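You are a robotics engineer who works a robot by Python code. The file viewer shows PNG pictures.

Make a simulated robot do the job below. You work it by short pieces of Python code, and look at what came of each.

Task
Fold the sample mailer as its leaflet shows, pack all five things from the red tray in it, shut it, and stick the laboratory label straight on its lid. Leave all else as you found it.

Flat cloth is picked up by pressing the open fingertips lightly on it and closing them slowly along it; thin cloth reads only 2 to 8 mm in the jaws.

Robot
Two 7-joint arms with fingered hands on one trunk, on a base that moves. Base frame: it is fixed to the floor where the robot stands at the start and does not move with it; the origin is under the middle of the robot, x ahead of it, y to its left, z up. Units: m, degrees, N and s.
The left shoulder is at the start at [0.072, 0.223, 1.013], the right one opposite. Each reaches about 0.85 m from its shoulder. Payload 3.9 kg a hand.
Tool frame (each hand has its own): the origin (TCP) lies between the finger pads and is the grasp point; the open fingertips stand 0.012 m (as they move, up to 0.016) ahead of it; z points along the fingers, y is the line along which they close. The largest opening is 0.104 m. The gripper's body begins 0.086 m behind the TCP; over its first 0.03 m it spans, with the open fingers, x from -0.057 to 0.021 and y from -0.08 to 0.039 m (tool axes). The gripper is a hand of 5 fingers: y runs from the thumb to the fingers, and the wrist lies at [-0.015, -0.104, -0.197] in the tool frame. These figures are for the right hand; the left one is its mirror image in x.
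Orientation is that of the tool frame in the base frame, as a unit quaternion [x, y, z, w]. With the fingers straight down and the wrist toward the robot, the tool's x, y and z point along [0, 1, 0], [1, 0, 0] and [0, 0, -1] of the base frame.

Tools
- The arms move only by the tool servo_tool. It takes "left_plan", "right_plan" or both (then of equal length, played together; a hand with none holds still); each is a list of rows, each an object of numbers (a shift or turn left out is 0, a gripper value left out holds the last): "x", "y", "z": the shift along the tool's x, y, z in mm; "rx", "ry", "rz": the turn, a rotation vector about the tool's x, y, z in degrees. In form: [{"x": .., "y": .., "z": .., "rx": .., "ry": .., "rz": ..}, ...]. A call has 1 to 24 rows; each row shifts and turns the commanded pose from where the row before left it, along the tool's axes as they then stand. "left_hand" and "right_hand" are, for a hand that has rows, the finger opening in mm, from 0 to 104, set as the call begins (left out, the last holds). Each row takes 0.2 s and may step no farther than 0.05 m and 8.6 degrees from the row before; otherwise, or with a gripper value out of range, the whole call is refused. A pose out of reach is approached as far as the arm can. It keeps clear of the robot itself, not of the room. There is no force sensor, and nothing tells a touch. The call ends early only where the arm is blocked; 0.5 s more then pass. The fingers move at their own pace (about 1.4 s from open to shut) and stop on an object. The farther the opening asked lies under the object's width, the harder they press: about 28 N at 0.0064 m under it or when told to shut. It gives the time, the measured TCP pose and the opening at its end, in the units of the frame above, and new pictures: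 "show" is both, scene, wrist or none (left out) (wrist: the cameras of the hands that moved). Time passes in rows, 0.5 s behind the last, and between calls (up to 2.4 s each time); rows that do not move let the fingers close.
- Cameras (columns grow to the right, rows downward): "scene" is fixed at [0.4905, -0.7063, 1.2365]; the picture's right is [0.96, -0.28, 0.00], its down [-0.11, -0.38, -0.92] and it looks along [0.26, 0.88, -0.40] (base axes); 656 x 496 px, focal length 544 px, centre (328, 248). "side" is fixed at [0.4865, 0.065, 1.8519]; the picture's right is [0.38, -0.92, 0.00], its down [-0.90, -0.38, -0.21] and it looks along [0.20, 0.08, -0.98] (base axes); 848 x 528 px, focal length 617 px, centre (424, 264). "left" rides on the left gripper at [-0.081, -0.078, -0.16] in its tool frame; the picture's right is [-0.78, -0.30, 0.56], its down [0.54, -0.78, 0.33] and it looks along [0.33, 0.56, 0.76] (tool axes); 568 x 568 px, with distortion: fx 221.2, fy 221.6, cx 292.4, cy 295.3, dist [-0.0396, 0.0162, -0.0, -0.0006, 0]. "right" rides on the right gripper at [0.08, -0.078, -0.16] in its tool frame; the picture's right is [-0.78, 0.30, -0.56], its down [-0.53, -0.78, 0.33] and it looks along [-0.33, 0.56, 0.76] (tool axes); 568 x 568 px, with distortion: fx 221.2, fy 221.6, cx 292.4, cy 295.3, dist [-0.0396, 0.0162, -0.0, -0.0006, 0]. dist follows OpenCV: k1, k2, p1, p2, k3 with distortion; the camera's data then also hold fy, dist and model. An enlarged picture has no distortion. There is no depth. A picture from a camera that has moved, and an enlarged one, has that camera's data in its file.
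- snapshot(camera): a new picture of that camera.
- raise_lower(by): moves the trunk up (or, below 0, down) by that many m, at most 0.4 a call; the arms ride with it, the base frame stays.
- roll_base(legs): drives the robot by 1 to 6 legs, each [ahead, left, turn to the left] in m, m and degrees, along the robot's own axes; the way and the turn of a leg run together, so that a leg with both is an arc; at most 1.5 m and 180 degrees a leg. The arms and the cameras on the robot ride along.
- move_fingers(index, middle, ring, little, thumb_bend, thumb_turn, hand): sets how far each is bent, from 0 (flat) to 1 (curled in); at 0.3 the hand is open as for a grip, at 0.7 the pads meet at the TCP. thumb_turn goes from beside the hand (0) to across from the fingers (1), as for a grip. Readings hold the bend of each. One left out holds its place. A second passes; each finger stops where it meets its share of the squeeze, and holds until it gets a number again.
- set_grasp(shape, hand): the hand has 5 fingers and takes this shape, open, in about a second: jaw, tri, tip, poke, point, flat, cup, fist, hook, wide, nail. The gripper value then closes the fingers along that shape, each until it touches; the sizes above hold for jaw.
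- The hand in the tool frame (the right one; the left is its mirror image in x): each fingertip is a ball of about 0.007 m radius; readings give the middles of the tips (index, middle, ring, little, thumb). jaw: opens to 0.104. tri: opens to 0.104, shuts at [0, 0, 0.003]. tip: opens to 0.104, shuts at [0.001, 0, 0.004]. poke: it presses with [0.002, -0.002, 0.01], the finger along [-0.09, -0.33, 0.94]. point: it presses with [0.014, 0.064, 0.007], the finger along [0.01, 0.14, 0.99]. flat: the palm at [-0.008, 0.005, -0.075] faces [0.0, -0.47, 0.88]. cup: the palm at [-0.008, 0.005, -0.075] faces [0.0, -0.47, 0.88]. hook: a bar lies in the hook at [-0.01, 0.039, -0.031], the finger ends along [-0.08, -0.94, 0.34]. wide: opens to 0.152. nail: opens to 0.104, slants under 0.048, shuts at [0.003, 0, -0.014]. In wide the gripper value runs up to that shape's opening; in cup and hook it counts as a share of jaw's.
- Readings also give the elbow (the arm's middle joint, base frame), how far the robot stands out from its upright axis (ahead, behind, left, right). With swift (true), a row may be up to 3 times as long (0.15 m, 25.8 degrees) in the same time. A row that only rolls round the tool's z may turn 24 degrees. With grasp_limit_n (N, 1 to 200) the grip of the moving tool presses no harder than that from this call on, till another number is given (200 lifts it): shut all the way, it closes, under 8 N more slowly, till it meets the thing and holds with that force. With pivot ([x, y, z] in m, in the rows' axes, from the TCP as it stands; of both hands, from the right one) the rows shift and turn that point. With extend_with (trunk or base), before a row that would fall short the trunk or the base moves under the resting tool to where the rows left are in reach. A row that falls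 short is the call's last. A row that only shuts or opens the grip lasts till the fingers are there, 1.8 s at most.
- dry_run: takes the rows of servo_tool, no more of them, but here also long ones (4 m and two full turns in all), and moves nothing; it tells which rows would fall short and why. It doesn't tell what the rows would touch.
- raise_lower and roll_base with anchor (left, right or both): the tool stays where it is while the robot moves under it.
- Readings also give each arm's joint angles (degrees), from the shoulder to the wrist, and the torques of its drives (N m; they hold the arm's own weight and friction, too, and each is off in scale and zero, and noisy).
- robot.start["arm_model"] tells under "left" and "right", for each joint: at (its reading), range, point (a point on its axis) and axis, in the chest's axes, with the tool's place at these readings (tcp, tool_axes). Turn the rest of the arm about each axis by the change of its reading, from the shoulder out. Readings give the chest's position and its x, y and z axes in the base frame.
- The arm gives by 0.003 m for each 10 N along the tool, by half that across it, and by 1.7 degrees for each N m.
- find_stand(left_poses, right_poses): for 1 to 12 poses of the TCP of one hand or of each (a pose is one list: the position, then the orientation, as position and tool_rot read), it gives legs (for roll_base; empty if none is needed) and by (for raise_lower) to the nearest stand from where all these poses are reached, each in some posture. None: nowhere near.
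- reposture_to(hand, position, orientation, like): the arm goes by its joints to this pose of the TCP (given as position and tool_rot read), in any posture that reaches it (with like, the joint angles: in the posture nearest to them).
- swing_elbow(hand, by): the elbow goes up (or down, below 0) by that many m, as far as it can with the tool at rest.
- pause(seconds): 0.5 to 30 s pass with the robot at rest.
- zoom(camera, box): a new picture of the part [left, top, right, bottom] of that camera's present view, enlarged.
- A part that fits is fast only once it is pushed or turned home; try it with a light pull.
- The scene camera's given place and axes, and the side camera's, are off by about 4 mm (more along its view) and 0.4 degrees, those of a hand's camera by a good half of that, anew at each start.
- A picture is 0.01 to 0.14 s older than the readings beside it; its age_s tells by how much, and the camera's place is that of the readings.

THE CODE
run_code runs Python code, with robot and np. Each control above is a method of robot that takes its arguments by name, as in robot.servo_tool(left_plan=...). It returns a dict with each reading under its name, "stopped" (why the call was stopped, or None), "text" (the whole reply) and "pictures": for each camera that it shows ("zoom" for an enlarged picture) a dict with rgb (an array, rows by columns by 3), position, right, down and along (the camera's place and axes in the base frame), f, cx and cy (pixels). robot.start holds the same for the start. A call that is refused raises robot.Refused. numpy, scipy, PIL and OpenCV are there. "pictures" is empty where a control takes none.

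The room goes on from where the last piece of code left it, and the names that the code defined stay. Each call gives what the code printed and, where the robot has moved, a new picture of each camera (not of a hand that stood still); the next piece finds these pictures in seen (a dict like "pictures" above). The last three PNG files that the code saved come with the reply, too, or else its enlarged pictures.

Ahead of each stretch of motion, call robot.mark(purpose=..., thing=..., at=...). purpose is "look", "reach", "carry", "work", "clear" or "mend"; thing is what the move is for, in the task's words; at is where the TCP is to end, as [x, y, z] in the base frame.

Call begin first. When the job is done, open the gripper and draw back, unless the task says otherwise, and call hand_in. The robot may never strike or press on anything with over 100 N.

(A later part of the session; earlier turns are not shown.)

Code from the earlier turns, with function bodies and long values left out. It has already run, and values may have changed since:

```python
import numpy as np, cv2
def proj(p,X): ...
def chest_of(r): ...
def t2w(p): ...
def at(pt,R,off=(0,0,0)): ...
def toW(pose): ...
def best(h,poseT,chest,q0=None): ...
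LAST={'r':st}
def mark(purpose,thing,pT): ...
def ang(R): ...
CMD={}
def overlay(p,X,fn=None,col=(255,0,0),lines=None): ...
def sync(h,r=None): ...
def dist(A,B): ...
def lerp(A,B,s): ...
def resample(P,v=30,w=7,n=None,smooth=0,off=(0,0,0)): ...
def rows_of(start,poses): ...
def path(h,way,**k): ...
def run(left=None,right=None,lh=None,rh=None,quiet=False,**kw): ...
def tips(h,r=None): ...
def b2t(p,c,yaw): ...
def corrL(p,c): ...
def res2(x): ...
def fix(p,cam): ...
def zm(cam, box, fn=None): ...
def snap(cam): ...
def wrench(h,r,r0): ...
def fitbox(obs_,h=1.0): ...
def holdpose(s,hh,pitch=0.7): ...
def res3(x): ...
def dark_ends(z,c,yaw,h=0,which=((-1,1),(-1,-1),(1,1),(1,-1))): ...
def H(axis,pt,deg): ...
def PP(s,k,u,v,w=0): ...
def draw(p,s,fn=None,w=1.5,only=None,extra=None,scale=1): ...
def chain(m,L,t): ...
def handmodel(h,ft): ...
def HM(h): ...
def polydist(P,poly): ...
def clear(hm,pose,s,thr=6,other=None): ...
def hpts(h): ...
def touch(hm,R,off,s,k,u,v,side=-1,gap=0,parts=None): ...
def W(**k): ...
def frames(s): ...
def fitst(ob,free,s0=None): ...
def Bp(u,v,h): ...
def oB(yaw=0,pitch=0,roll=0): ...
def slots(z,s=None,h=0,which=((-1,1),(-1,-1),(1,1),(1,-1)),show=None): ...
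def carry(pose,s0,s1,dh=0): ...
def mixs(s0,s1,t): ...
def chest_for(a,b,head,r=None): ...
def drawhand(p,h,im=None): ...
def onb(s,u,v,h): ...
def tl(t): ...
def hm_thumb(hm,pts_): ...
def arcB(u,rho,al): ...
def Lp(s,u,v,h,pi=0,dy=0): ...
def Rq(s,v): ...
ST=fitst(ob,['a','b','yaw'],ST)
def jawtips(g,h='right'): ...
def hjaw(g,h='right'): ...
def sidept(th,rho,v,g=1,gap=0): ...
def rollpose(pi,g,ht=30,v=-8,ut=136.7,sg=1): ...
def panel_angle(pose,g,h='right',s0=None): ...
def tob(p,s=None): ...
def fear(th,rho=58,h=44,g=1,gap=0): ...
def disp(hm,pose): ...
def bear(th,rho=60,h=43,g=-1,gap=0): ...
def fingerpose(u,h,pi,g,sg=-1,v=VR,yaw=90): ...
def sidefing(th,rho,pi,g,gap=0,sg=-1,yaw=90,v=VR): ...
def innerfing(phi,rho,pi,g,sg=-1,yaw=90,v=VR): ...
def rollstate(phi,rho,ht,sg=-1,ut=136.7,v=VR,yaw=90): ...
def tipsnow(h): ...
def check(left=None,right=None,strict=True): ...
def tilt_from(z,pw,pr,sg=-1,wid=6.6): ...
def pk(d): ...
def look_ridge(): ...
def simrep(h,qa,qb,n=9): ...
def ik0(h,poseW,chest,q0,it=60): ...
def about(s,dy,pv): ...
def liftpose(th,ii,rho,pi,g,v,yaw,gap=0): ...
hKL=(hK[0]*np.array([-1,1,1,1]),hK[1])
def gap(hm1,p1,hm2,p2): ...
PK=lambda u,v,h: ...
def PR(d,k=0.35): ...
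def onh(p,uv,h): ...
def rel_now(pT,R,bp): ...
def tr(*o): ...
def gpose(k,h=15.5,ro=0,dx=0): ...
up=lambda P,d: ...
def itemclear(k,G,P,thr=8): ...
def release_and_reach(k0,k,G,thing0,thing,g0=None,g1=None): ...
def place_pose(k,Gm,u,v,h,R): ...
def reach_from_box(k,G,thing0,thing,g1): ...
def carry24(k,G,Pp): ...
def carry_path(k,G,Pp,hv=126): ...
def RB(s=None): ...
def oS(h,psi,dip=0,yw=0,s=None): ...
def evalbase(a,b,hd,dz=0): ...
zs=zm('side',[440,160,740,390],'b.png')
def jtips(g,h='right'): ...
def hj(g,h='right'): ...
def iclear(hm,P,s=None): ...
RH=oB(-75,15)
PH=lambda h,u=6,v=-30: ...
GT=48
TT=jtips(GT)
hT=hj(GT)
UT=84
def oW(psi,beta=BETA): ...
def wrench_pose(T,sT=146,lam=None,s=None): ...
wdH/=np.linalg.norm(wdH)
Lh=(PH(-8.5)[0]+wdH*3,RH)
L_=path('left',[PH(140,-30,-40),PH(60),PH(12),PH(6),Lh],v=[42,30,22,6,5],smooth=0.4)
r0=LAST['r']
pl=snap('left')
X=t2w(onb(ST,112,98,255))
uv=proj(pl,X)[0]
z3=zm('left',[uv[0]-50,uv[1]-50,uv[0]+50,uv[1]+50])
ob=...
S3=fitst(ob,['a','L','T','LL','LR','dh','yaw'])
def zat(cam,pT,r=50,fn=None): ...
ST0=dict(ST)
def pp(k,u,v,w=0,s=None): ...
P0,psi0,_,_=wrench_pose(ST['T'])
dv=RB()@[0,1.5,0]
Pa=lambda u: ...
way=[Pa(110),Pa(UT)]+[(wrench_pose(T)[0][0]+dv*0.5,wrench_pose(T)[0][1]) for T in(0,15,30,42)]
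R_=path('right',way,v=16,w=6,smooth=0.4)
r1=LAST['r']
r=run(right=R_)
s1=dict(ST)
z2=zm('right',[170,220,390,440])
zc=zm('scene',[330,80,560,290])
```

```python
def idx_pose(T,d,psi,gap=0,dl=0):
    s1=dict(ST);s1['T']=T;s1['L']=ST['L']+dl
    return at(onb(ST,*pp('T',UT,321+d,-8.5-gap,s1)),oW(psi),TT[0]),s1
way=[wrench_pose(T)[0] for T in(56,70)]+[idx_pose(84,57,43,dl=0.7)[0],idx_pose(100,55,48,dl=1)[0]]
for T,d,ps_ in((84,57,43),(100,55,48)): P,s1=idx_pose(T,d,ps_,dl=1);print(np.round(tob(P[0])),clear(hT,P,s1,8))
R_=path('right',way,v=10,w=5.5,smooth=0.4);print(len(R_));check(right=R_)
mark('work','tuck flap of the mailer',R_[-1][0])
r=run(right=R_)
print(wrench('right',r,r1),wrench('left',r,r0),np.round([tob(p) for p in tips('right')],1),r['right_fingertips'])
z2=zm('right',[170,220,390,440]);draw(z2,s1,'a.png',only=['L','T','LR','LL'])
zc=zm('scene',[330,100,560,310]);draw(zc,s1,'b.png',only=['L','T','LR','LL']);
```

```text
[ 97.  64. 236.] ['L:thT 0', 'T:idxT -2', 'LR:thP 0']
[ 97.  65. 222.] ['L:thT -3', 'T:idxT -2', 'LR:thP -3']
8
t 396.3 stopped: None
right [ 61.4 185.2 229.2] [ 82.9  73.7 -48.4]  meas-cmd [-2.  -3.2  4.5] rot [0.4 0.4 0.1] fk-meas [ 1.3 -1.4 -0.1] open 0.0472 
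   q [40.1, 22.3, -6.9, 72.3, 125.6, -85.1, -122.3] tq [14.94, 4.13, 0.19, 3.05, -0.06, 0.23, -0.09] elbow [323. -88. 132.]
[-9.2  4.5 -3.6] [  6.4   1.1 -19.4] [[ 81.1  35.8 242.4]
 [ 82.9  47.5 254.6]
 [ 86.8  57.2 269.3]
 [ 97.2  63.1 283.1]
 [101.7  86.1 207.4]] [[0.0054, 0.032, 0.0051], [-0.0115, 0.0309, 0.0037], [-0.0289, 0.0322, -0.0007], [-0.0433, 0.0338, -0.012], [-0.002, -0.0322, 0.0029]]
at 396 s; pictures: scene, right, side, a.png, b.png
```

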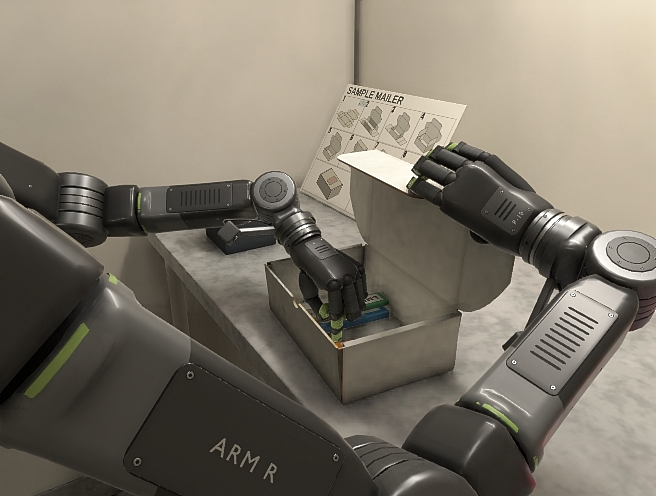

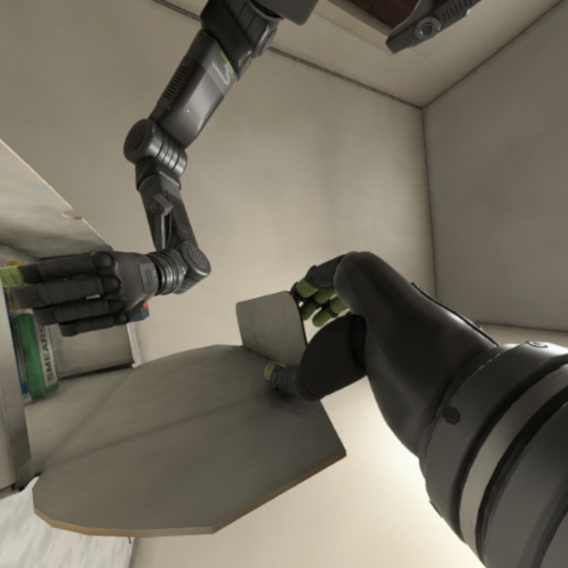

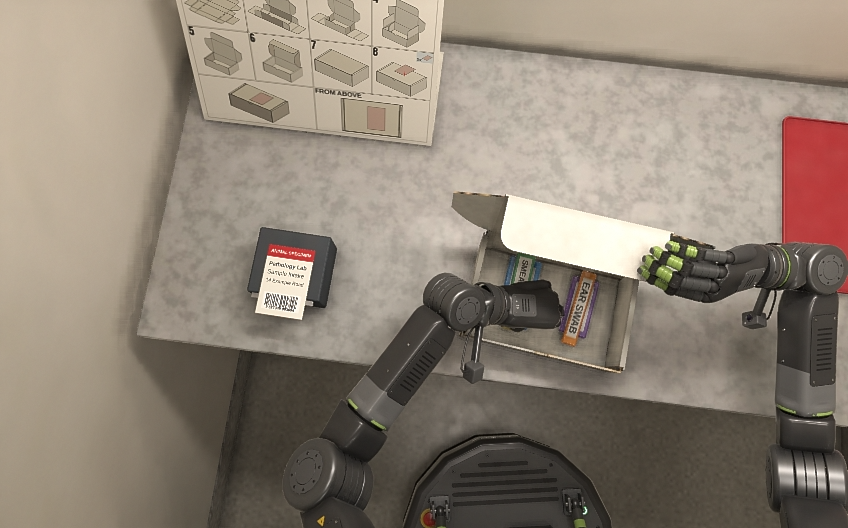

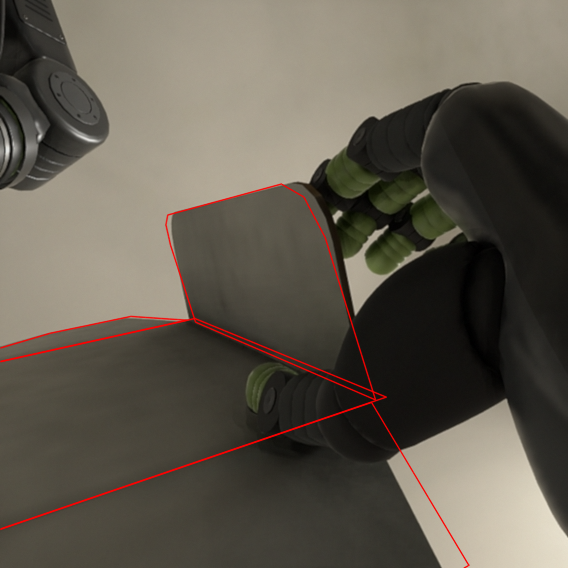

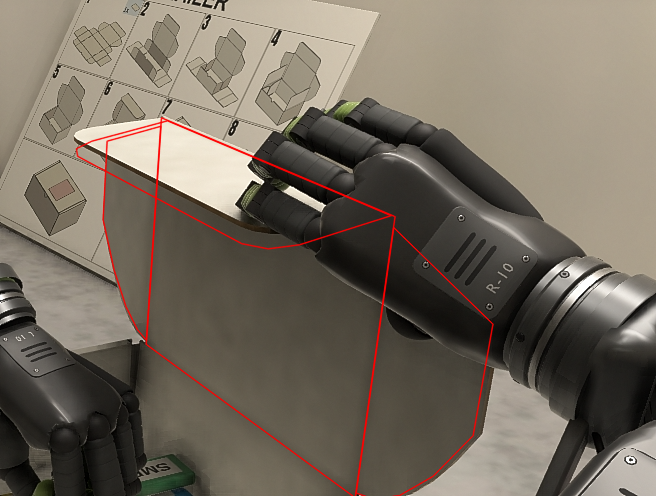

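```python
ST['T']=55
DL=lambda th:np.interp(th,[0,15,29,45,60,75,90,105,120,136,150],[0,11,18,13,6,2,0,-1,-4,-8,-11])
def ear_pose(h,hm,off,th,d,sE,yw,gap=0,dip=12,dl=None,s=None):
    g=1 if h=='right' else -1;k='LR' if g>0 else 'LL'
    s1=dict(s or ST);dl=DL(th) if dl is None else dl;s1['L']+=dl;s1[k]=th
    R=oS(h,-90+0.6*dl,dip,yw,s1)
    S,N=hm;parts=['idxT','midT','ringT','idxM','midM','ringM']
    P=touch(hm,R,off,s1,k,g*(116.5+d),162+sE,-1,gap,parts);return P,s1
EY=lambda th:np.interp(th,[0,45,90,136],[0,8,22,38]);ED=lambda th:np.interp(th,[0,136],[57,45])
ch=chest_of(LAST['r'])
for th in(-3,15,29,45,60,75,90,105,120,136):
    P,s1=ear_pose('right',hT,TT[1],th,ED(th),88,EY(th));print(th,np.round(tob(P[0])),clear(hT,P,s1,6,(hKL,CMD['left'])),best('right',P,ch)[0])
```

```text
-3 [175.  75. 178.] ['LR:idxT -0'] 37
15 [173.  39. 174.] ['LR:idxT -0'] 30
29 [168.  15. 165.] ['LR:idxT -0'] 26
45 [159.  12. 168.] ['LR:idxT -0'] 22
60 [147.  14. 175.] ['LR:idxT -0'] 18
75 [133.  14. 179.] ['LR:idxT -0'] 15
90 [118.  15. 182.] ['LR:idxT -0'] 13
105 [103.  18. 183.] ['LR:idxT -0'] 13
120 [ 87.  28. 185.] ['LR:idxT -0'] 15
136 [ 73.  44. 187.] ['LR:idxT -0'] 19
at 396 s; pictures: none, as the robot has not moved
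```

```python
SE=77
Pr_,psr,_,_=wrench_pose(52)
ex=lambda u:(Pr_[0]+RB()@[u-UT,0,0],oW(psr-18))
E0,_=ear_pose('right',hT,TT[1],ST['LR'],ED(0),SE,0,gap=9,dl=0)
Eo=(E0[0]+RB()@[48,0,0],E0[1])
wayA=[idx_pose(80,57,42)[0],wrench_pose(66)[0],Pr_,ex(UT+4)]
wayB=[ex(150),(onb(ST,218,76,225),lerp(ex(150),Eo,0.5)[1]),Eo,E0]
A=path('right',wayA,v=12,w=7,smooth=0.3);B=resample([wayA[-1]]+wayB,v=[26,30,30,16],w=8,smooth=0.5)
for P in B: print(np.round(tob(P[0])),clear(hT,P,ST,7))
print(len(A),len(B));check(right=A+B)
```

```text
[127.  78. 253.] []
[152.  78. 252.] []
[168.  78. 250.] []
[178.  78. 244.] []
[188.  77. 239.] []
[197.  77. 234.] []
[207.  76. 229.] []
[216.  76. 223.] []
[219.  77. 215.] []
[219.  78. 205.] []
[220.  80. 195.] []
[221.  81. 186.] []
[221.  82. 176.] []
[219.  83. 168.] []
[206.  83. 166.] []
[190.  83. 166.] []
[174.  83. 166.] []
8 17
at 396 s; pictures: scene, side
```

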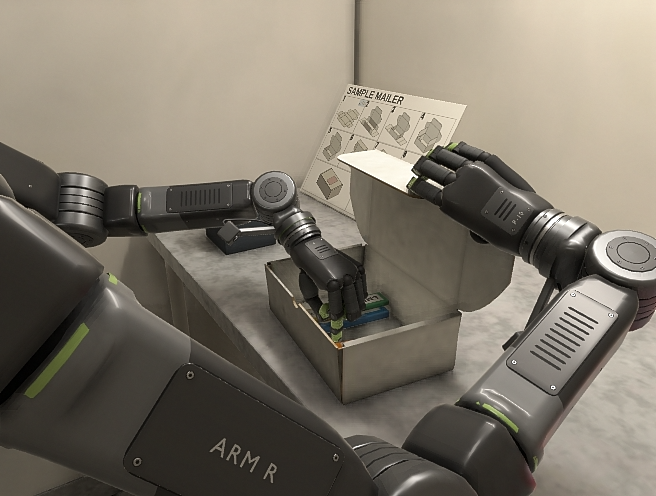

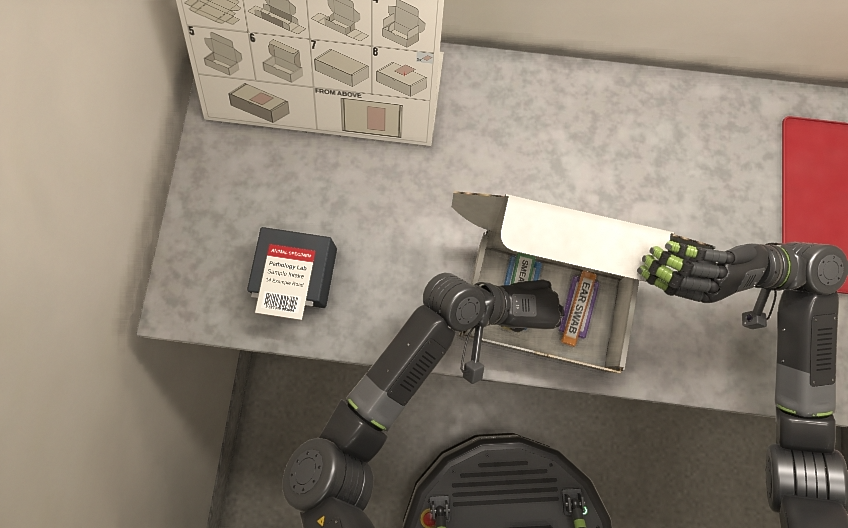

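```python
mark('reach','right lid ear',E0[0])
r=run(right=A+B[:-3])
z2=zm('right',[150,200,390,440]);draw(z2,ST,'a.png',only=['L','T','LR','LL'])
zs=zm('side',[440,160,740,390]);draw(zs,ST0|{'T':55},'b.png',only=['L','T','LR','LL','F','B'])
zc=zm('scene',[300,90,560,330]);draw(zc,ST0|{'T':55},'c.png',only=['L','T','LR','LL']);
```

```text
t 402.1 stopped: None
right [184.8 190.8 172.1] [-1.8  4.9 77.9]  meas-cmd [-2.2 -1.8  2.2] rot [-0.  -0.  -0.2] fk-meas [ 1.5 -2.1  1.5] open 0.0477 
   q [21.8, 66.8, -32.0, 102.9, 137.7, -12.0, 8.7] tq [11.64, 11.15, 5.16, 2.72, 0.36, 0.48, -0.17] elbow [ 523. -193.  233.]
at 402 s; pictures: scene, right, side, a.png, b.png, c.png
```

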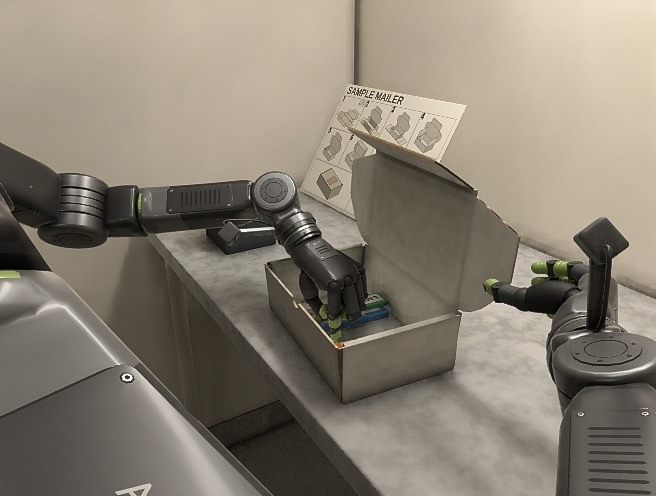

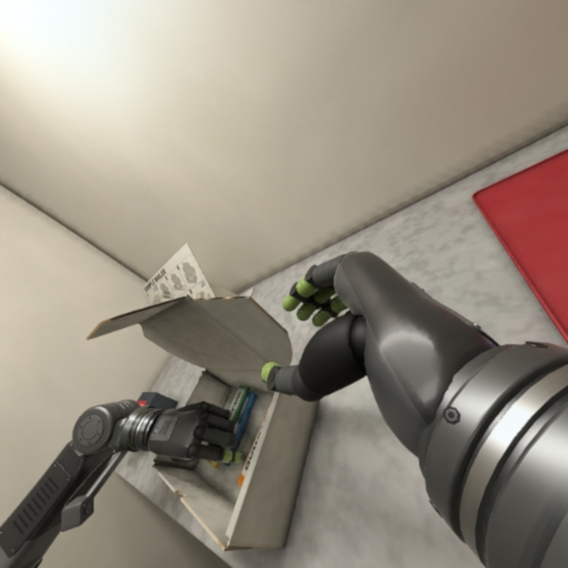

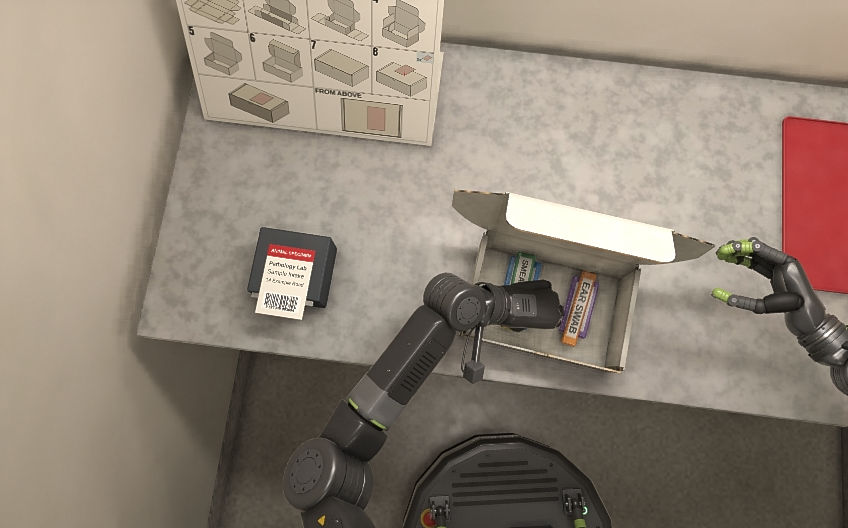

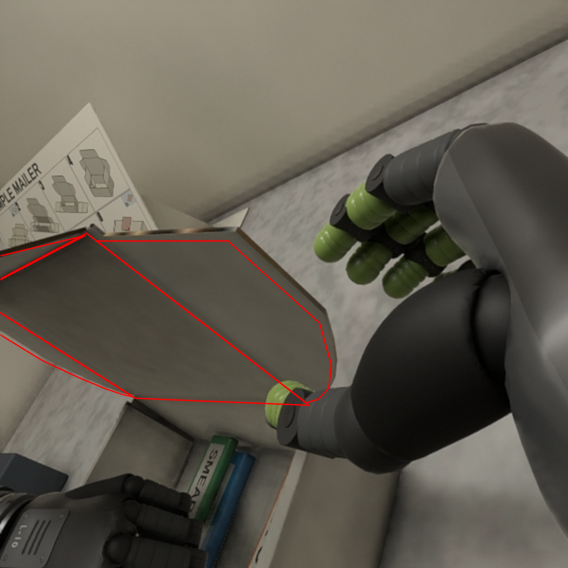

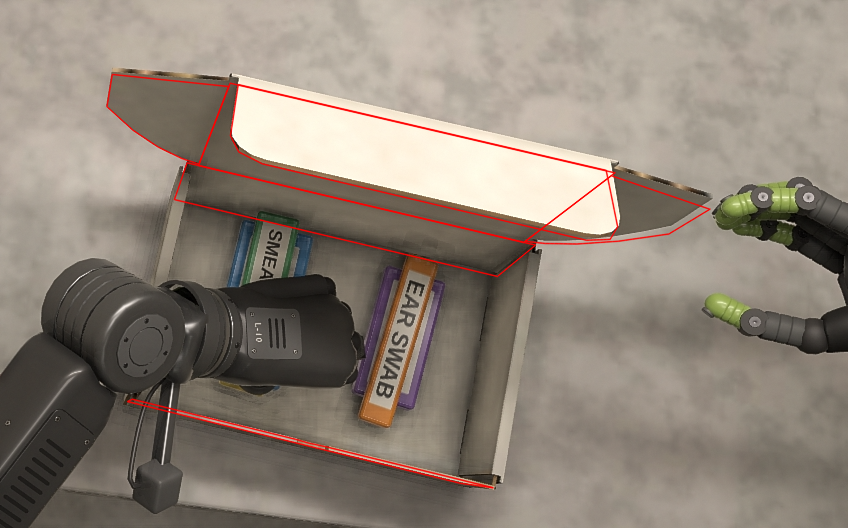

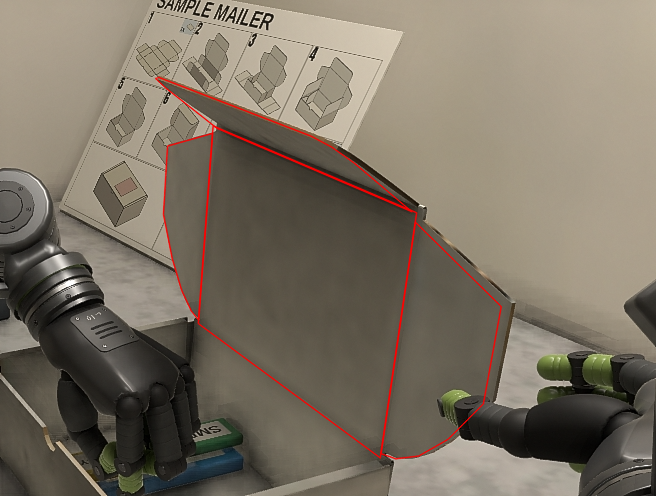

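```python
ob=[(z2,(238,230),'LR',(188.2,289,0)),(z2,(326,311),'LR',(188.2,231.8,0)),(z2,(90,229),'L',(117,320.6,0)),(z2,(133,398),'B',(-117,162,1.5)),(zs,(712,197),'LR',(188.2,289,0)),(zs,(112,70),'LL',(-188.2,289,0)),(zs,(616,162),'L',(117,320.6,0)),(zs,(232,76),'L',(-117,320.6,0)),(zc,(513,303),'LR',(188.2,289,0)),(zc,(424,208),'L',(117,320.6,0)),(zc,(155,77),'T',(-106,390,0))]
S3=fitst(ob,['L','T','LL','LR']);ST.update(S3)
EDIP=lambda th:np.interp(th,[0,30,60,136],[22,26,30,30]);EY=lambda th:np.interp(th,[0,45,90,136],[0,4,14,28]);ED=lambda th:np.interp(th,[0,136],[55,45])
def EP(th,gap=0,dl=None,h='right'): return ear_pose(h,hT,TT[0],th,ED(th),93,EY(th),gap,EDIP(th),dl)
q=np.array(LAST['r']['right_joint angles']);ch=chest_of(LAST['r'])
for th in(ST['LR'],15,29,45,60,75,90,105,120,136):
    P,s1=EP(th);m,q,e=best('right',P,ch,q);print(round(th),np.round(tob(P[0])),clear(hT,P,s1,6,(hKL,CMD['left'])),m,q)
```

```text
{'L': 1.2, 'T': 58.9, 'LL': 0.4, 'LR': -6.7} res mm [1.5 1.3 0.3 1.8 2.  2.4 3.8 1.7 1.  0.6 2.3]
-7 [176.  78. 167.] ['LR:idxT -0'] 34 [  91.   70. -112.  108.  125.    7.   34.]
15 [178.  40. 164.] ['LR:idxT -0'] 28 [  86.   74. -109.  115.  132.   12.   18.]
29 [174.  18. 156.] ['LR:idxT -0'] 24 [  81.   76. -107.  120.  135.   16.    8.]
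45 [165.  13. 159.] ['LR:idxT -0'] 13 [  98.   73. -124.  124.  151.   22.   -1.]
60 [152.  14. 166.] ['LR:idxT -0'] 0 [ 112.   66. -138.  127.  164.   32.   -3.]
75 [138.  14. 170.] ['LR:idxT -0'] -99 [ 118.   59. -144.  129.  164.   41.    4.]
90 [124.  14. 172.] ['LR:idxT -0'] -99 [ 118.   53. -144.  131.  164.   49.    7.]
105 [109.  17. 173.] ['LR:idxT -0'] -99 [ 108.   53. -130.  132.  164.   59.   -1.]
120 [ 94.  26. 175.] ['LR:idxT -0'] -99 [  87.   53. -104.  132.  164.   69.  -14.]
136 [ 80.  40. 177.] ['LR:idxT -0'] -99 [ 22.  11. -21. 127. 164.  80. -84.]
at 402 s; pictures: none, as the robot has not moved
```

```python
E0,_=EP(ST['LR'],gap=9,dl=0)
Eo=(E0[0]+RB()@[34,0,0],lerp(CMD['right'],E0,0.7)[1])
way=[Eo,E0]+[EP(th)[0] for th in(ST['LR'],15,29,45,60,75,90,105,120,136)]
R_=path('right',way,v=14,w=6,smooth=0.4);print(len(R_))
print(robot.dry_run(right_plan=rows_of(CMD['right'],R_))['text'])
```

```text
17
every row is in reach
right fingertips at the last pose, as now bent (base frame): [[0.79, -0.144, 0.984], [0.786, -0.152, 0.97], [0.782, -0.162, 0.956], [0.777, -0.18, 0.951], [0.729, -0.124, 0.984]]
at 402 s; pictures: scene, side
```

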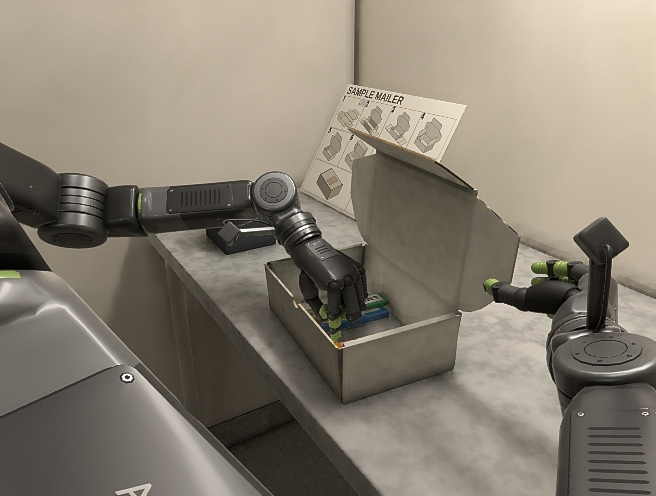

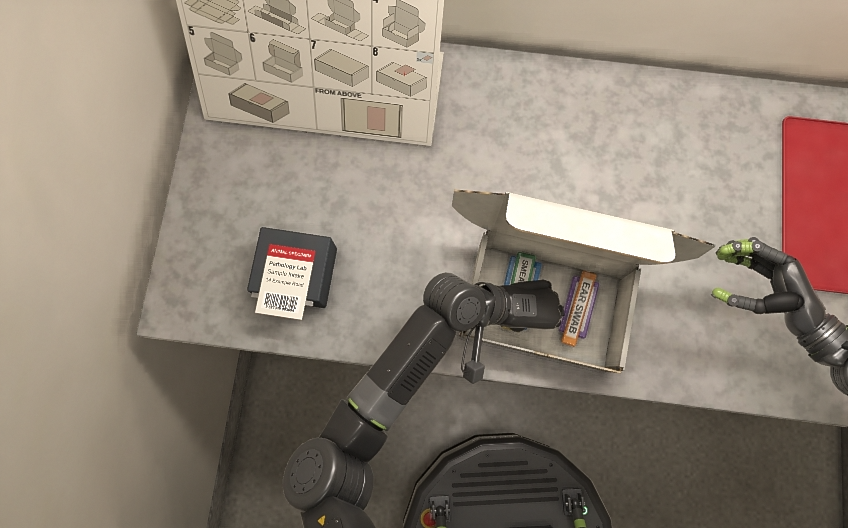

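```python
q=np.array(LAST['r']['right_joint angles'])
for P in R_: q=ik0('right',toW(P),ch,q,15);print(np.round(q))
back=[EP(115)[0],EP(88,gap=6,dl=0)[0]]
hold=[(onb(ST,150,-25,175),lerp(back[-1],(0,oB(80,10)),0.4)[1] if False else lerp(back[-1],(back[-1][0],oB(80,10)),0.4)[1]),(onb(ST,30,-35,130),oB(85,5)),(onb(ST,8,-30,10),oB(90,0))]
full=resample([CMD['right']]+way+back+hold,v=40,w=20)
for P in resample([way[-1]]+back+hold,v=25,w=8): q=ik0('right',toW(P),ch,q,15);print('  ',np.round(q))
print(len(full),robot.dry_run(right_plan=rows_of(CMD['right'],full))['text'][:400])
```

```text
[ 40.  71. -53. 103. 129.  -8.  20.]
[ 57.  72. -72. 104. 121.  -4.  31.]
[ 76.  71. -95. 105. 120.   2.  37.]
[  88.   70. -109.  106.  125.    6.   34.]
[  91.   71. -113.  109.  127.    8.   31.]
[  92.   72. -116.  112.  127.   11.   28.]
[  93.   73. -118.  115.  127.   13.   25.]
[  94.   74. -120.  118.  128.   16.   21.]
[  97.   74. -124.  120.  133.   20.   14.]
[ 106.   71. -132.  124.  152.   25.    1.]
[ 111.   66. -137.  127.  165.   33.   -3.]
[ 112.   62. -137.  129.  171.   40.   -3.]
[ 111.   57. -135.  130.  175.   48.   -1.]
[ 110.   53. -133.  131.  179.   56.    1.]
[ 109.   48. -131.  130.  184.   62.    3.]
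[ 109.   44. -129.  128.  189.   66.    5.]
[ 108.   40. -127.  126.  194.   70.    6.]
   [ 109.   47. -131.  130.  185.   63.    3.]
   [ 111.   56. -134.  131.  178.   51.   -0.]
   [ 114.   60. -137.  130.  173.   43.   -5.]
   [ 117.   62. -140.  130.  171.   37.  -10.]
   [ 120.   63. -143.  130.  168.   31.  -16.]
   [ 123.   64. -146.  129.  167.   25.  -21.]
   [ 127.   65. -149.  128.  165.   20.  -25.]
   [ 129.   63. -150.  127.  163.   15.  -28.]
   [ 128.   58. -148.  125.  161.   12.  -30.]
   [ 127.   54. -147.  122.  159.    8.  -31.]
   [ 126.   50. -146.  119.  157.    5.  -33.]
   [ 125.   45. -144.  116.  155.    2.  -35.]
   [ 124.   40. -143.  114.  153.   -2.  -36.]
   [ 124.   36. -142.  111.  152.   -5.  -38.]
   [ 123.   31. -141.  107.  150.   -9.  -40.]
   [ 123.   26. -140.  104.  148.  -12.  -42.]
   [ 119.   24. -140.  102.  147.  -12.  -43.]
   [ 116.   23. -140.   99.  147.  -12.  -44.]
   [ 112.   21. -140.   96.  146.  -12.  -46.]
   [ 108.   19. -139.   93.  145.  -12.  -47.]
   [ 105.   18. -139.   90.  145.  -13.  -48.]
16 every row is in reach
right fingertips at the last pose, as now bent (base frame): [[0.668, -0.049, 0.81], [0.685, -0.046, 0.81], [0.701, -0.043, 0.813], [0.715, -0.038, 0.826], [0.684, -0.111, 0.811]]
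at 402 s; pictures: scene, side
```

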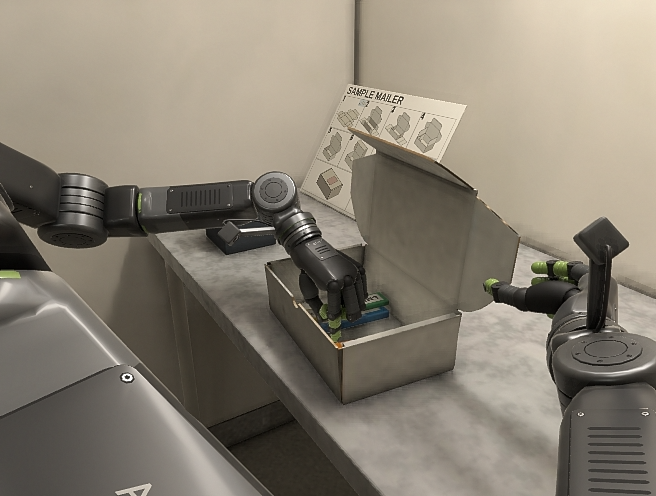

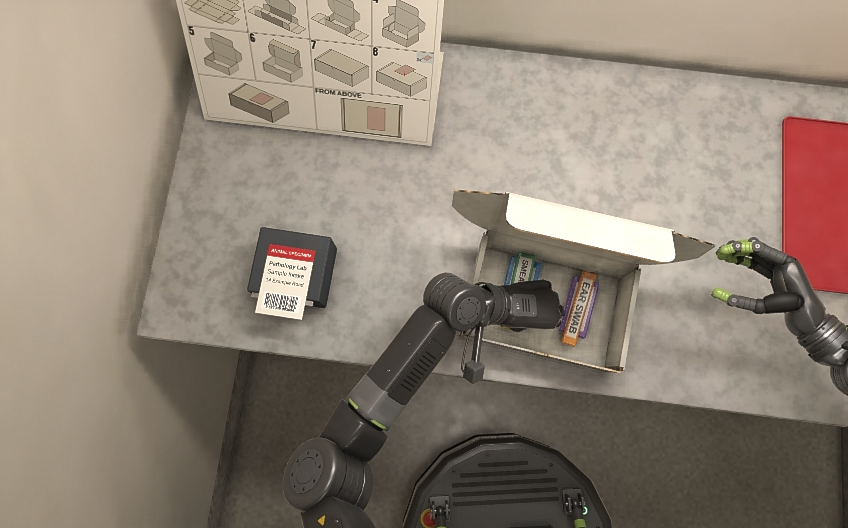

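```python
way=[Eo,E0]+[EP(th)[0] for th in(ST['LR'],15,29,45)]
R_=path('right',way,v=14,w=6,smooth=0.4)
mark('work','right lid ear',R_[-1][0]);r1=LAST['r']
r=run(right=R_)
print(wrench('right',r,r1),wrench('left',r,r0),np.round([tob(p) for p in tips('right')],1))
P,s1=EP(45)
z2=zm('right',[130,180,390,440]);draw(z2,s1,'a.png',only=['L','T','LR','LL'])
zs=zm('side',[440,160,740,390]);draw(zs,s1,'b.png',only=['L','T','LR','LL','F','B']);
```

```text
t 404.6 stopped: None
right [124.5 127.8 161.5] [ 5.4 14.4 61. ]  meas-cmd [-0.6 -0.9  0.3] rot [ 0.1 -0.  -0.3] fk-meas [ 0.5 -1.5  2.4] open 0.0495 
   q [103.6, 72.4, -130.5, 124.3, 148.3, 23.9, 2.1] tq [11.04, -3.47, 4.5, 2.2, -0.62, -0.09, -0.16] elbow [ 521. -143.  369.]
[-44.9  32.3 -21.7] [ 10.8   4.2 -19.6] [[158.8  42.5 166.5]
 [168.7  42.9 151.3]
 [177.2  45.9 138.4]
 [194.7  48.7 132.2]
 [161.2 -20.8 153.8]]
at 405 s; pictures: scene, right, side, a.png, b.png
```

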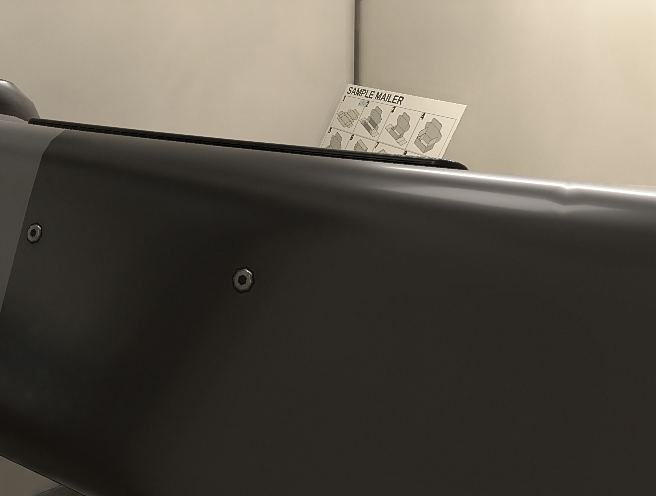

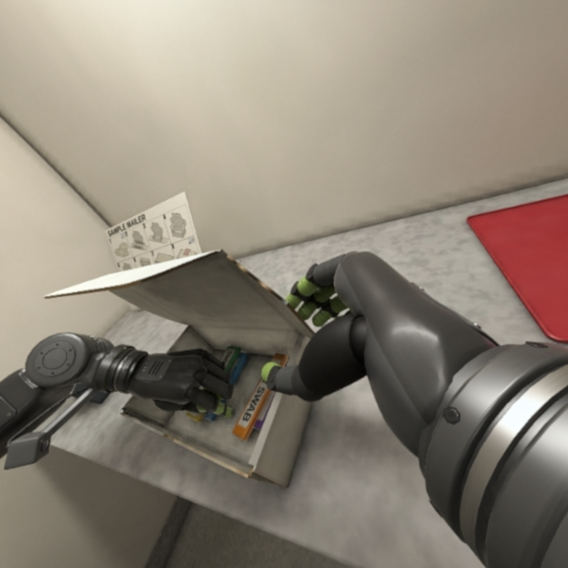

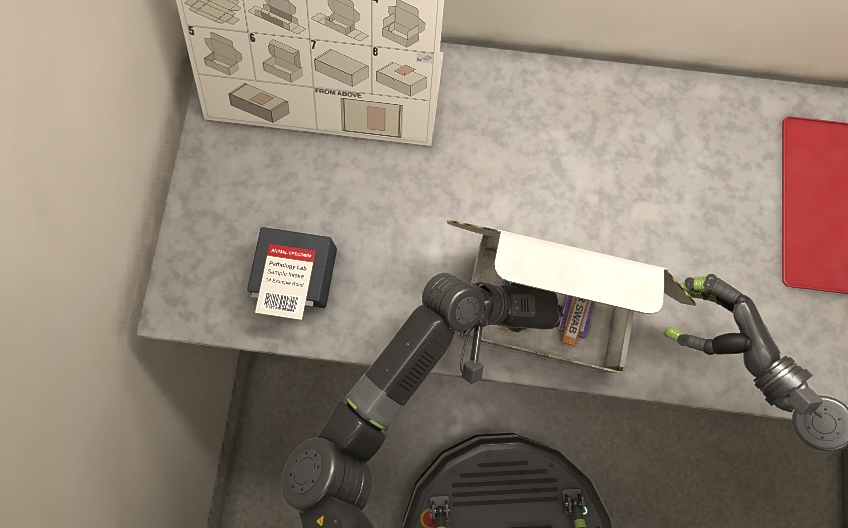

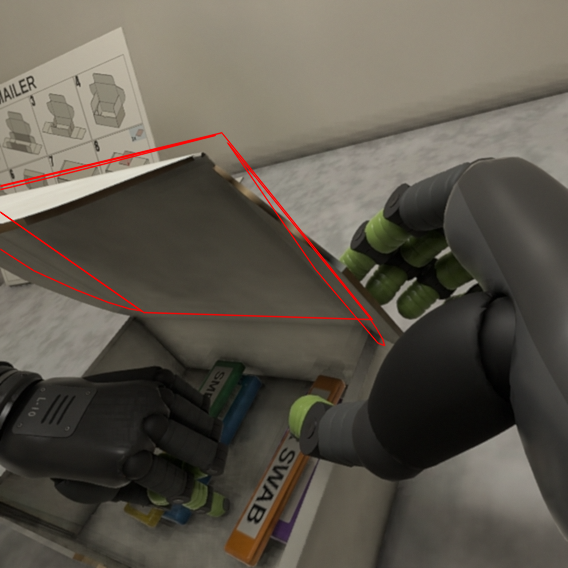

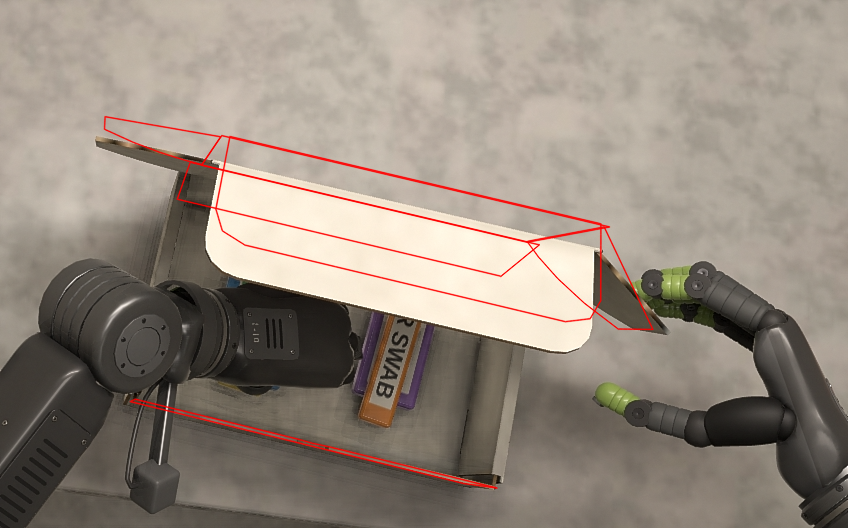

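```python
ob=[(zs,(668,332),'LR',(188.2,289,0)),(zs,(601,251),'L',(117,320.6,0)),(zs,(215,160),'L',(-117,320.6,0)),(zs,(96,140),'LL',(-188.2,289,0)),(zs,(570,351),'T',(97,395,0)),(z2,(203,154),'L',(117,320.6,0)),(z2,(140,316),'B',(-117,162,1.5)),(z2,(358,320),'B',(117,162,1.5))]
S4=fitst(ob,['B','L','LR','T'],s1)
f=frames(S4)['LR'];print([np.round(f[:3,:3].T@(t-f[:3,3])-[116.5,162,0],1) for t in tips('right')[:3]])
draw(z2,S4,'a.png',only=['L','T','LR','LL','B']);
```

```text
{'B': 88.1, 'L': 15.7, 'LR': 31.5, 'T': 54.0} res mm [1.5 1.8 0.2 3.2 0.9 1.5 0.4 7.9]
[array([46. , 94.3, -5.7]), array([56.2, 79.5, -8.2]), array([ 63.5,  66.3, -12.5])]
at 405 s; pictures: a.png
```

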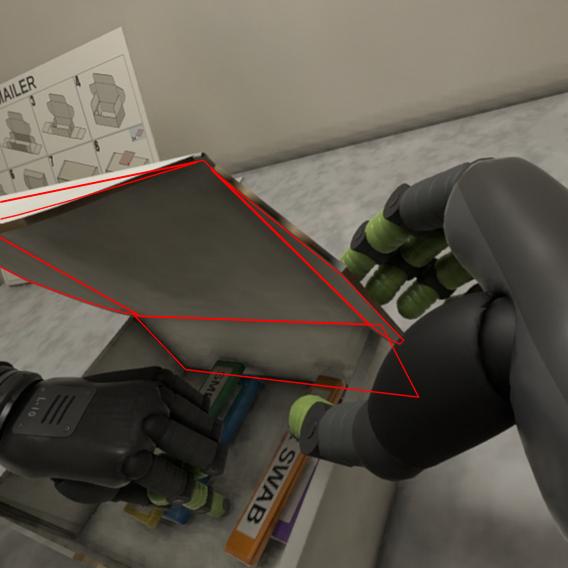

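```python
DL=lambda th:np.interp(th,[31.5,45,60,75,90,105,120,136,150],[17.6,14.5,8,3,0,-1.5,-4,-8,-11])
EY=lambda th:np.interp(th,[31.5,60,90,136],[4,14,26,40]);ED=lambda th:np.interp(th,[31.5,60,90,136],[47,45,42,39]);EDIP=lambda th:np.interp(th,[31.5,136],[28,24])
def EP(th,gap=0,dl=None,h='right'): return ear_pose(h,hT,TT[0],th,ED(th),94,EY(th),gap-1.5,EDIP(th),dl)
for th in(31.5,45,60,75,95,105,120,136):
    P,s1=EP(th);print(round(th),np.round(tob(P[0])),clear(hT,P,s1,6,(hKL,CMD['left'])))
print(np.round(tob(CMD['right'][0])))
way=[EP(th)[0] for th in(45,60,75,95)]
R_=path('right',way,v=10,w=5,smooth=0.4);print(len(R_))
check(right=R_+resample([R_[-1]]+[EP(th)[0] for th in(105,120,136)],v=10,w=5))
Lh2=(Lh[0]+[0,0,-5]+wdH*1.5,RH)
L_=path('left',[Lh2],n=2)
mark('work','right lid ear',R_[-1][0])
r=run(L_,R_)
print(wrench('left',r,r0),np.round([tob(p) for p in tips('right')],1))
P,s1=EP(95)
z2=zm('right',[130,180,390,440]);draw(z2,s1,'a.png',only=['L','T','LR','LL'])
zs=zm('side',[440,160,740,390]);draw(zs,s1,'b.png',only=['L','T','LR','LL','F','B']);
```

```text
32 [167.  18. 158.] ['LR:idxT -2']
45 [158.  13. 159.] ['LR:idxT -2']
60 [145.  14. 164.] ['LR:idxT -2']
75 [130.  18. 169.] ['LR:idxT -2']
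95 [111.  23. 173.] ['LR:idxT -2']
105 [102.  26. 173.] ['LR:idxT -2']
120 [ 89.  34. 175.] ['LR:idxT -2']
136 [ 77.  49. 176.] ['LR:idxT -2']
[165.  13. 159.]
7
right right hand would fall short: row 5, 6, 7, 8, 9, 10, 11, 12 (row 5: joint 3, 5 at its end (1 is at the shoulder); short by 0.007 m and 3.0 degrees; another posture of the arm reaches the last pose; with extend_with the robot looks for a place from which the rows are in reach)
Traceback (most recent call last):
  File "code252", line 10, in <module>
    check(right=R_+resample([R_[-1]]+[EP(th)[0] for th in(105,120,136)],v=10,w=5))
    ~~~~~^^^^^^^^^^^^^^^^^^^^^^^^^^^^^^^^^^^^^^^^^^^^^^^^^^^^^^^^^^^^^^^^^^^^^^^^^
  File "code141", line 9, in check
    if strict and not ok: raise RuntimeError('out of reach')
                          ^^^^^^^^^^^^^^^^^^^^^^^^^^^^^^^^^^
RuntimeError: out of reach
at 405 s; pictures: scene, side
```

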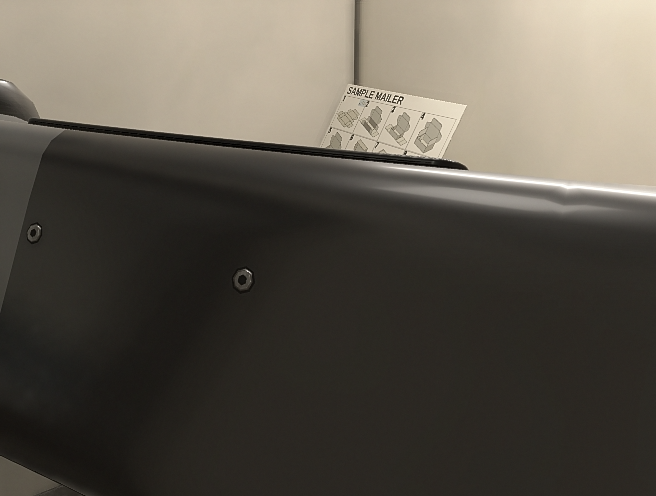

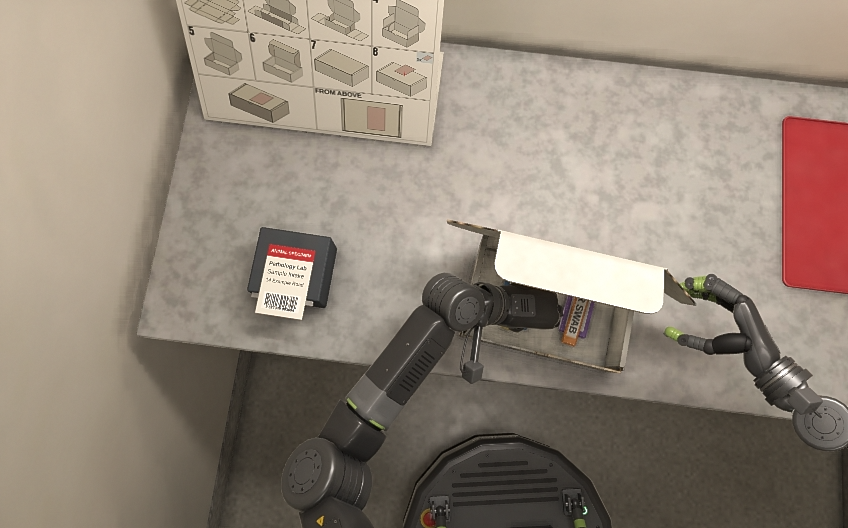

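```python
def try_path(yw,dip):
    global EY,EDIP,ED
    EY=lambda th:np.interp(th,[31.5,60,90,136],[4,4+(yw-4)*0.25,4+(yw-4)*0.55,yw]);EDIP=lambda th:np.interp(th,[31.5,70,136],[28,dip,dip])
    ED=lambda th:47-8.5*np.radians((th-31.5)-(EY(th)-4))*0.9
    R_=path('right',[EP(th)[0] for th in(45,60,75,95,105,120,136)],v=10,w=5,smooth=0.4)
    t=robot.dry_run(right_plan=rows_of(CMD['right'],R_))['text'].split('\n')[0]
    P,s1=EP(136)
    print(yw,dip,t[:110],clear(hT,P,s1,8),round(float(ED(136))))
    return R_
for yw,dip in[(28,30),(34,34),(40,40),(28,40),(20,30),(36,45)]: try_path(yw,dip)
```

```text
28 30 right hand would fall short: row 4, 5, 6, 7, 8, 9, 10 (row 4: joint 3, 5 at its end (1 is at the shoulder); sh ['LR:idxT -2'] 36
34 34 right hand would fall short: row 3, 4, 5, 6, 7, 8, 9, 10 (row 3: joint 3, 5 at its end (1 is at the shoulder); ['LR:idxT -2'] 37
40 40 right hand would fall short: row 3, 4, 5, 6, 7, 8, 9, 10, 11, 12 (row 3: joint 3, 5 at its end (1 is at the sh ['LR:idxT -2'] 38
28 40 right hand would fall short: row 3, 4, 5, 6, 7, 8, 9, 10 (row 3: joint 3, 5 at its end (1 is at the shoulder); ['LR:idxT -2'] 36
20 30 right hand would fall short: row 4, 5, 6, 7, 8, 9 (row 4: joint 3, 5 at its end (1 is at the shoulder); short  ['LR:idxT -2'] 35
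36 45 right hand would fall short: row 3, 4, 5, 6, 7, 8, 9, 10, 11, 12 (row 3: joint 3, 5 at its end (1 is at the sh ['LR:idxT -2'] 37
at 405 s; pictures: scene, side
```

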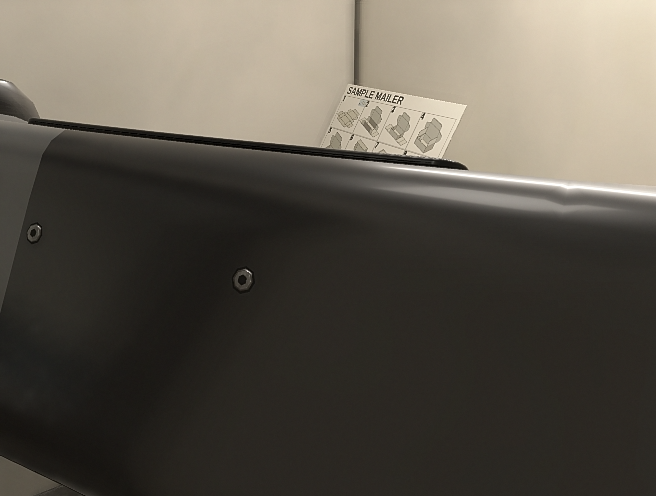

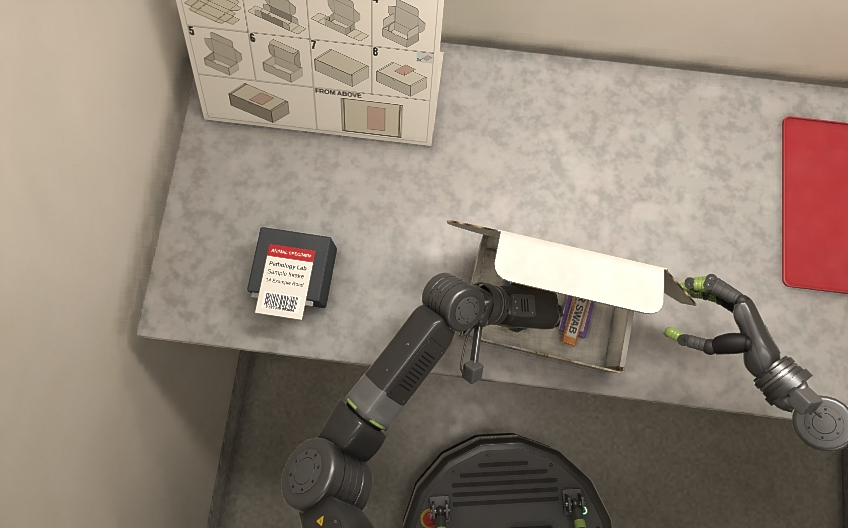

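```python
for yw,dip in[(28,18),(28,10),(36,10),(36,4),(20,14),(12,18),(40,0)]: try_path(yw,dip)
```

```text
28 18 right hand would fall short: row 8, 9, 10 (row 8: joint 3, 5 at its end (1 is at the shoulder); short by 0.009 ['LR:idxT -2'] 36
28 10 every row is in reach ['LR:idxT -2'] 36
36 10 every row is in reach ['LR:idxT -2'] 37
36 4 every row is in reach ['LR:midT -2'] 37
20 14 every row is in reach ['LR:idxT -2'] 35
12 18 every row is in reach ['L:midM 7', 'LR:idxT -2'] 34
40 0 every row is in reach ['LR:midT -2'] 38
at 405 s; pictures: scene, side
```

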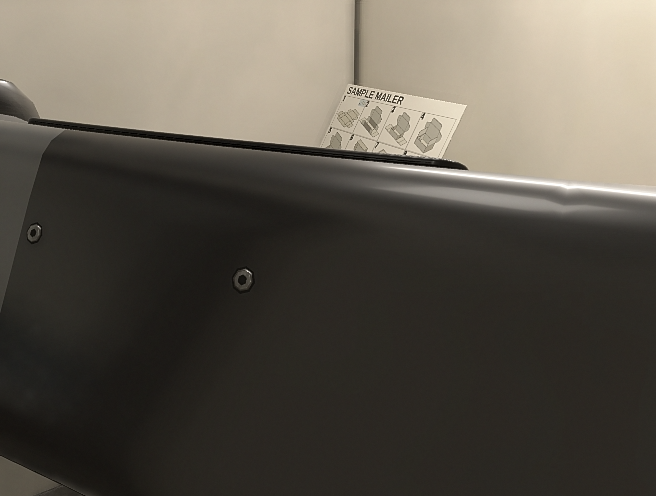

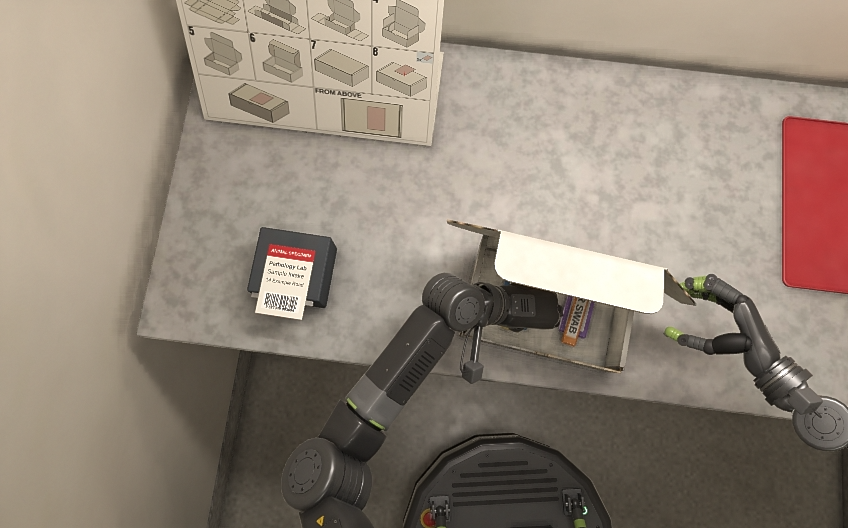

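```python
def EP2(th,gap=-1.0,dl=None):
    s1=dict(ST);dl=DL(th) if dl is None else dl;s1['L']+=dl;s1['LR']=th
    psi=np.interp(th,[31.5,37,50,70,90,136],[-82,-92,-96,-96,-93,-90]);dip=np.interp(th,[31.5,37,50,70,90,136],[28,23,13,4,1,2]);yw=np.interp(th,[31.5,60,90,136],[4,12,22,36])
    d=56-8.5*np.radians((th-31.5)-(yw-4))*0.95
    return touch(hT,oS('right',psi,dip,yw,s1),TT[1],s1,'LR',116.5+d,162+80,-1,gap,['idxT','midT','ringT']),s1
for th in(31.5,37,50,70,90,105,120,136):
    P,s1=EP2(th);f=frames(s1)['LR'];print(round(th),np.round(tob(P[0])),[np.round(f[:3,:3].T@(P[0]+P[1]@t-f[:3,3])-[116.5,162,0]).tolist() for t in TT[:3]],clear(hT,P,s1,6,(hKL,CMD['left'])))
R_=path('right',[EP2(th)[0] for th in(37,50,70,95)],v=10,w=5,smooth=0.3);print(len(R_))
R2=resample([R_[-1]]+[EP2(th)[0] for th in(105,120,136)],v=10,w=5)
check(right=R_+R2)
```

```text
32 [168.  17. 160.] [[48.0, 95.0, -7.0], [56.0, 80.0, -10.0], [66.0, 67.0, -15.0]] ['LR:idxT -1']
37 [161.  14. 164.] [[47.0, 95.0, -7.0], [55.0, 80.0, -8.0], [66.0, 67.0, -11.0]] ['LR:idxT -1']
50 [153.  10. 168.] [[48.0, 96.0, -8.0], [54.0, 80.0, -7.0], [62.0, 65.0, -10.0]] ['LR:midT -1']
70 [136.  11. 173.] [[50.0, 97.0, -8.0], [52.0, 80.0, -7.0], [56.0, 64.0, -11.0]] ['LR:midT -1']
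90 [116.  14. 175.] [[50.0, 97.0, -8.0], [50.0, 80.0, -7.0], [51.0, 63.0, -12.0]] ['LR:midT -1']
105 [101.  18. 176.] [[50.0, 97.0, -7.0], [49.0, 80.0, -7.0], [48.0, 63.0, -11.0]] ['LR:midT -1']
120 [ 87.  26. 176.] [[49.0, 97.0, -8.0], [47.0, 80.0, -7.0], [45.0, 64.0, -11.0]] ['LR:midT -1']
136 [ 73.  41. 176.] [[48.0, 97.0, -9.0], [46.0, 80.0, -7.0], [42.0, 64.0, -9.0]] ['LR:midT -1']
10
at 405 s; pictures: scene, side
```

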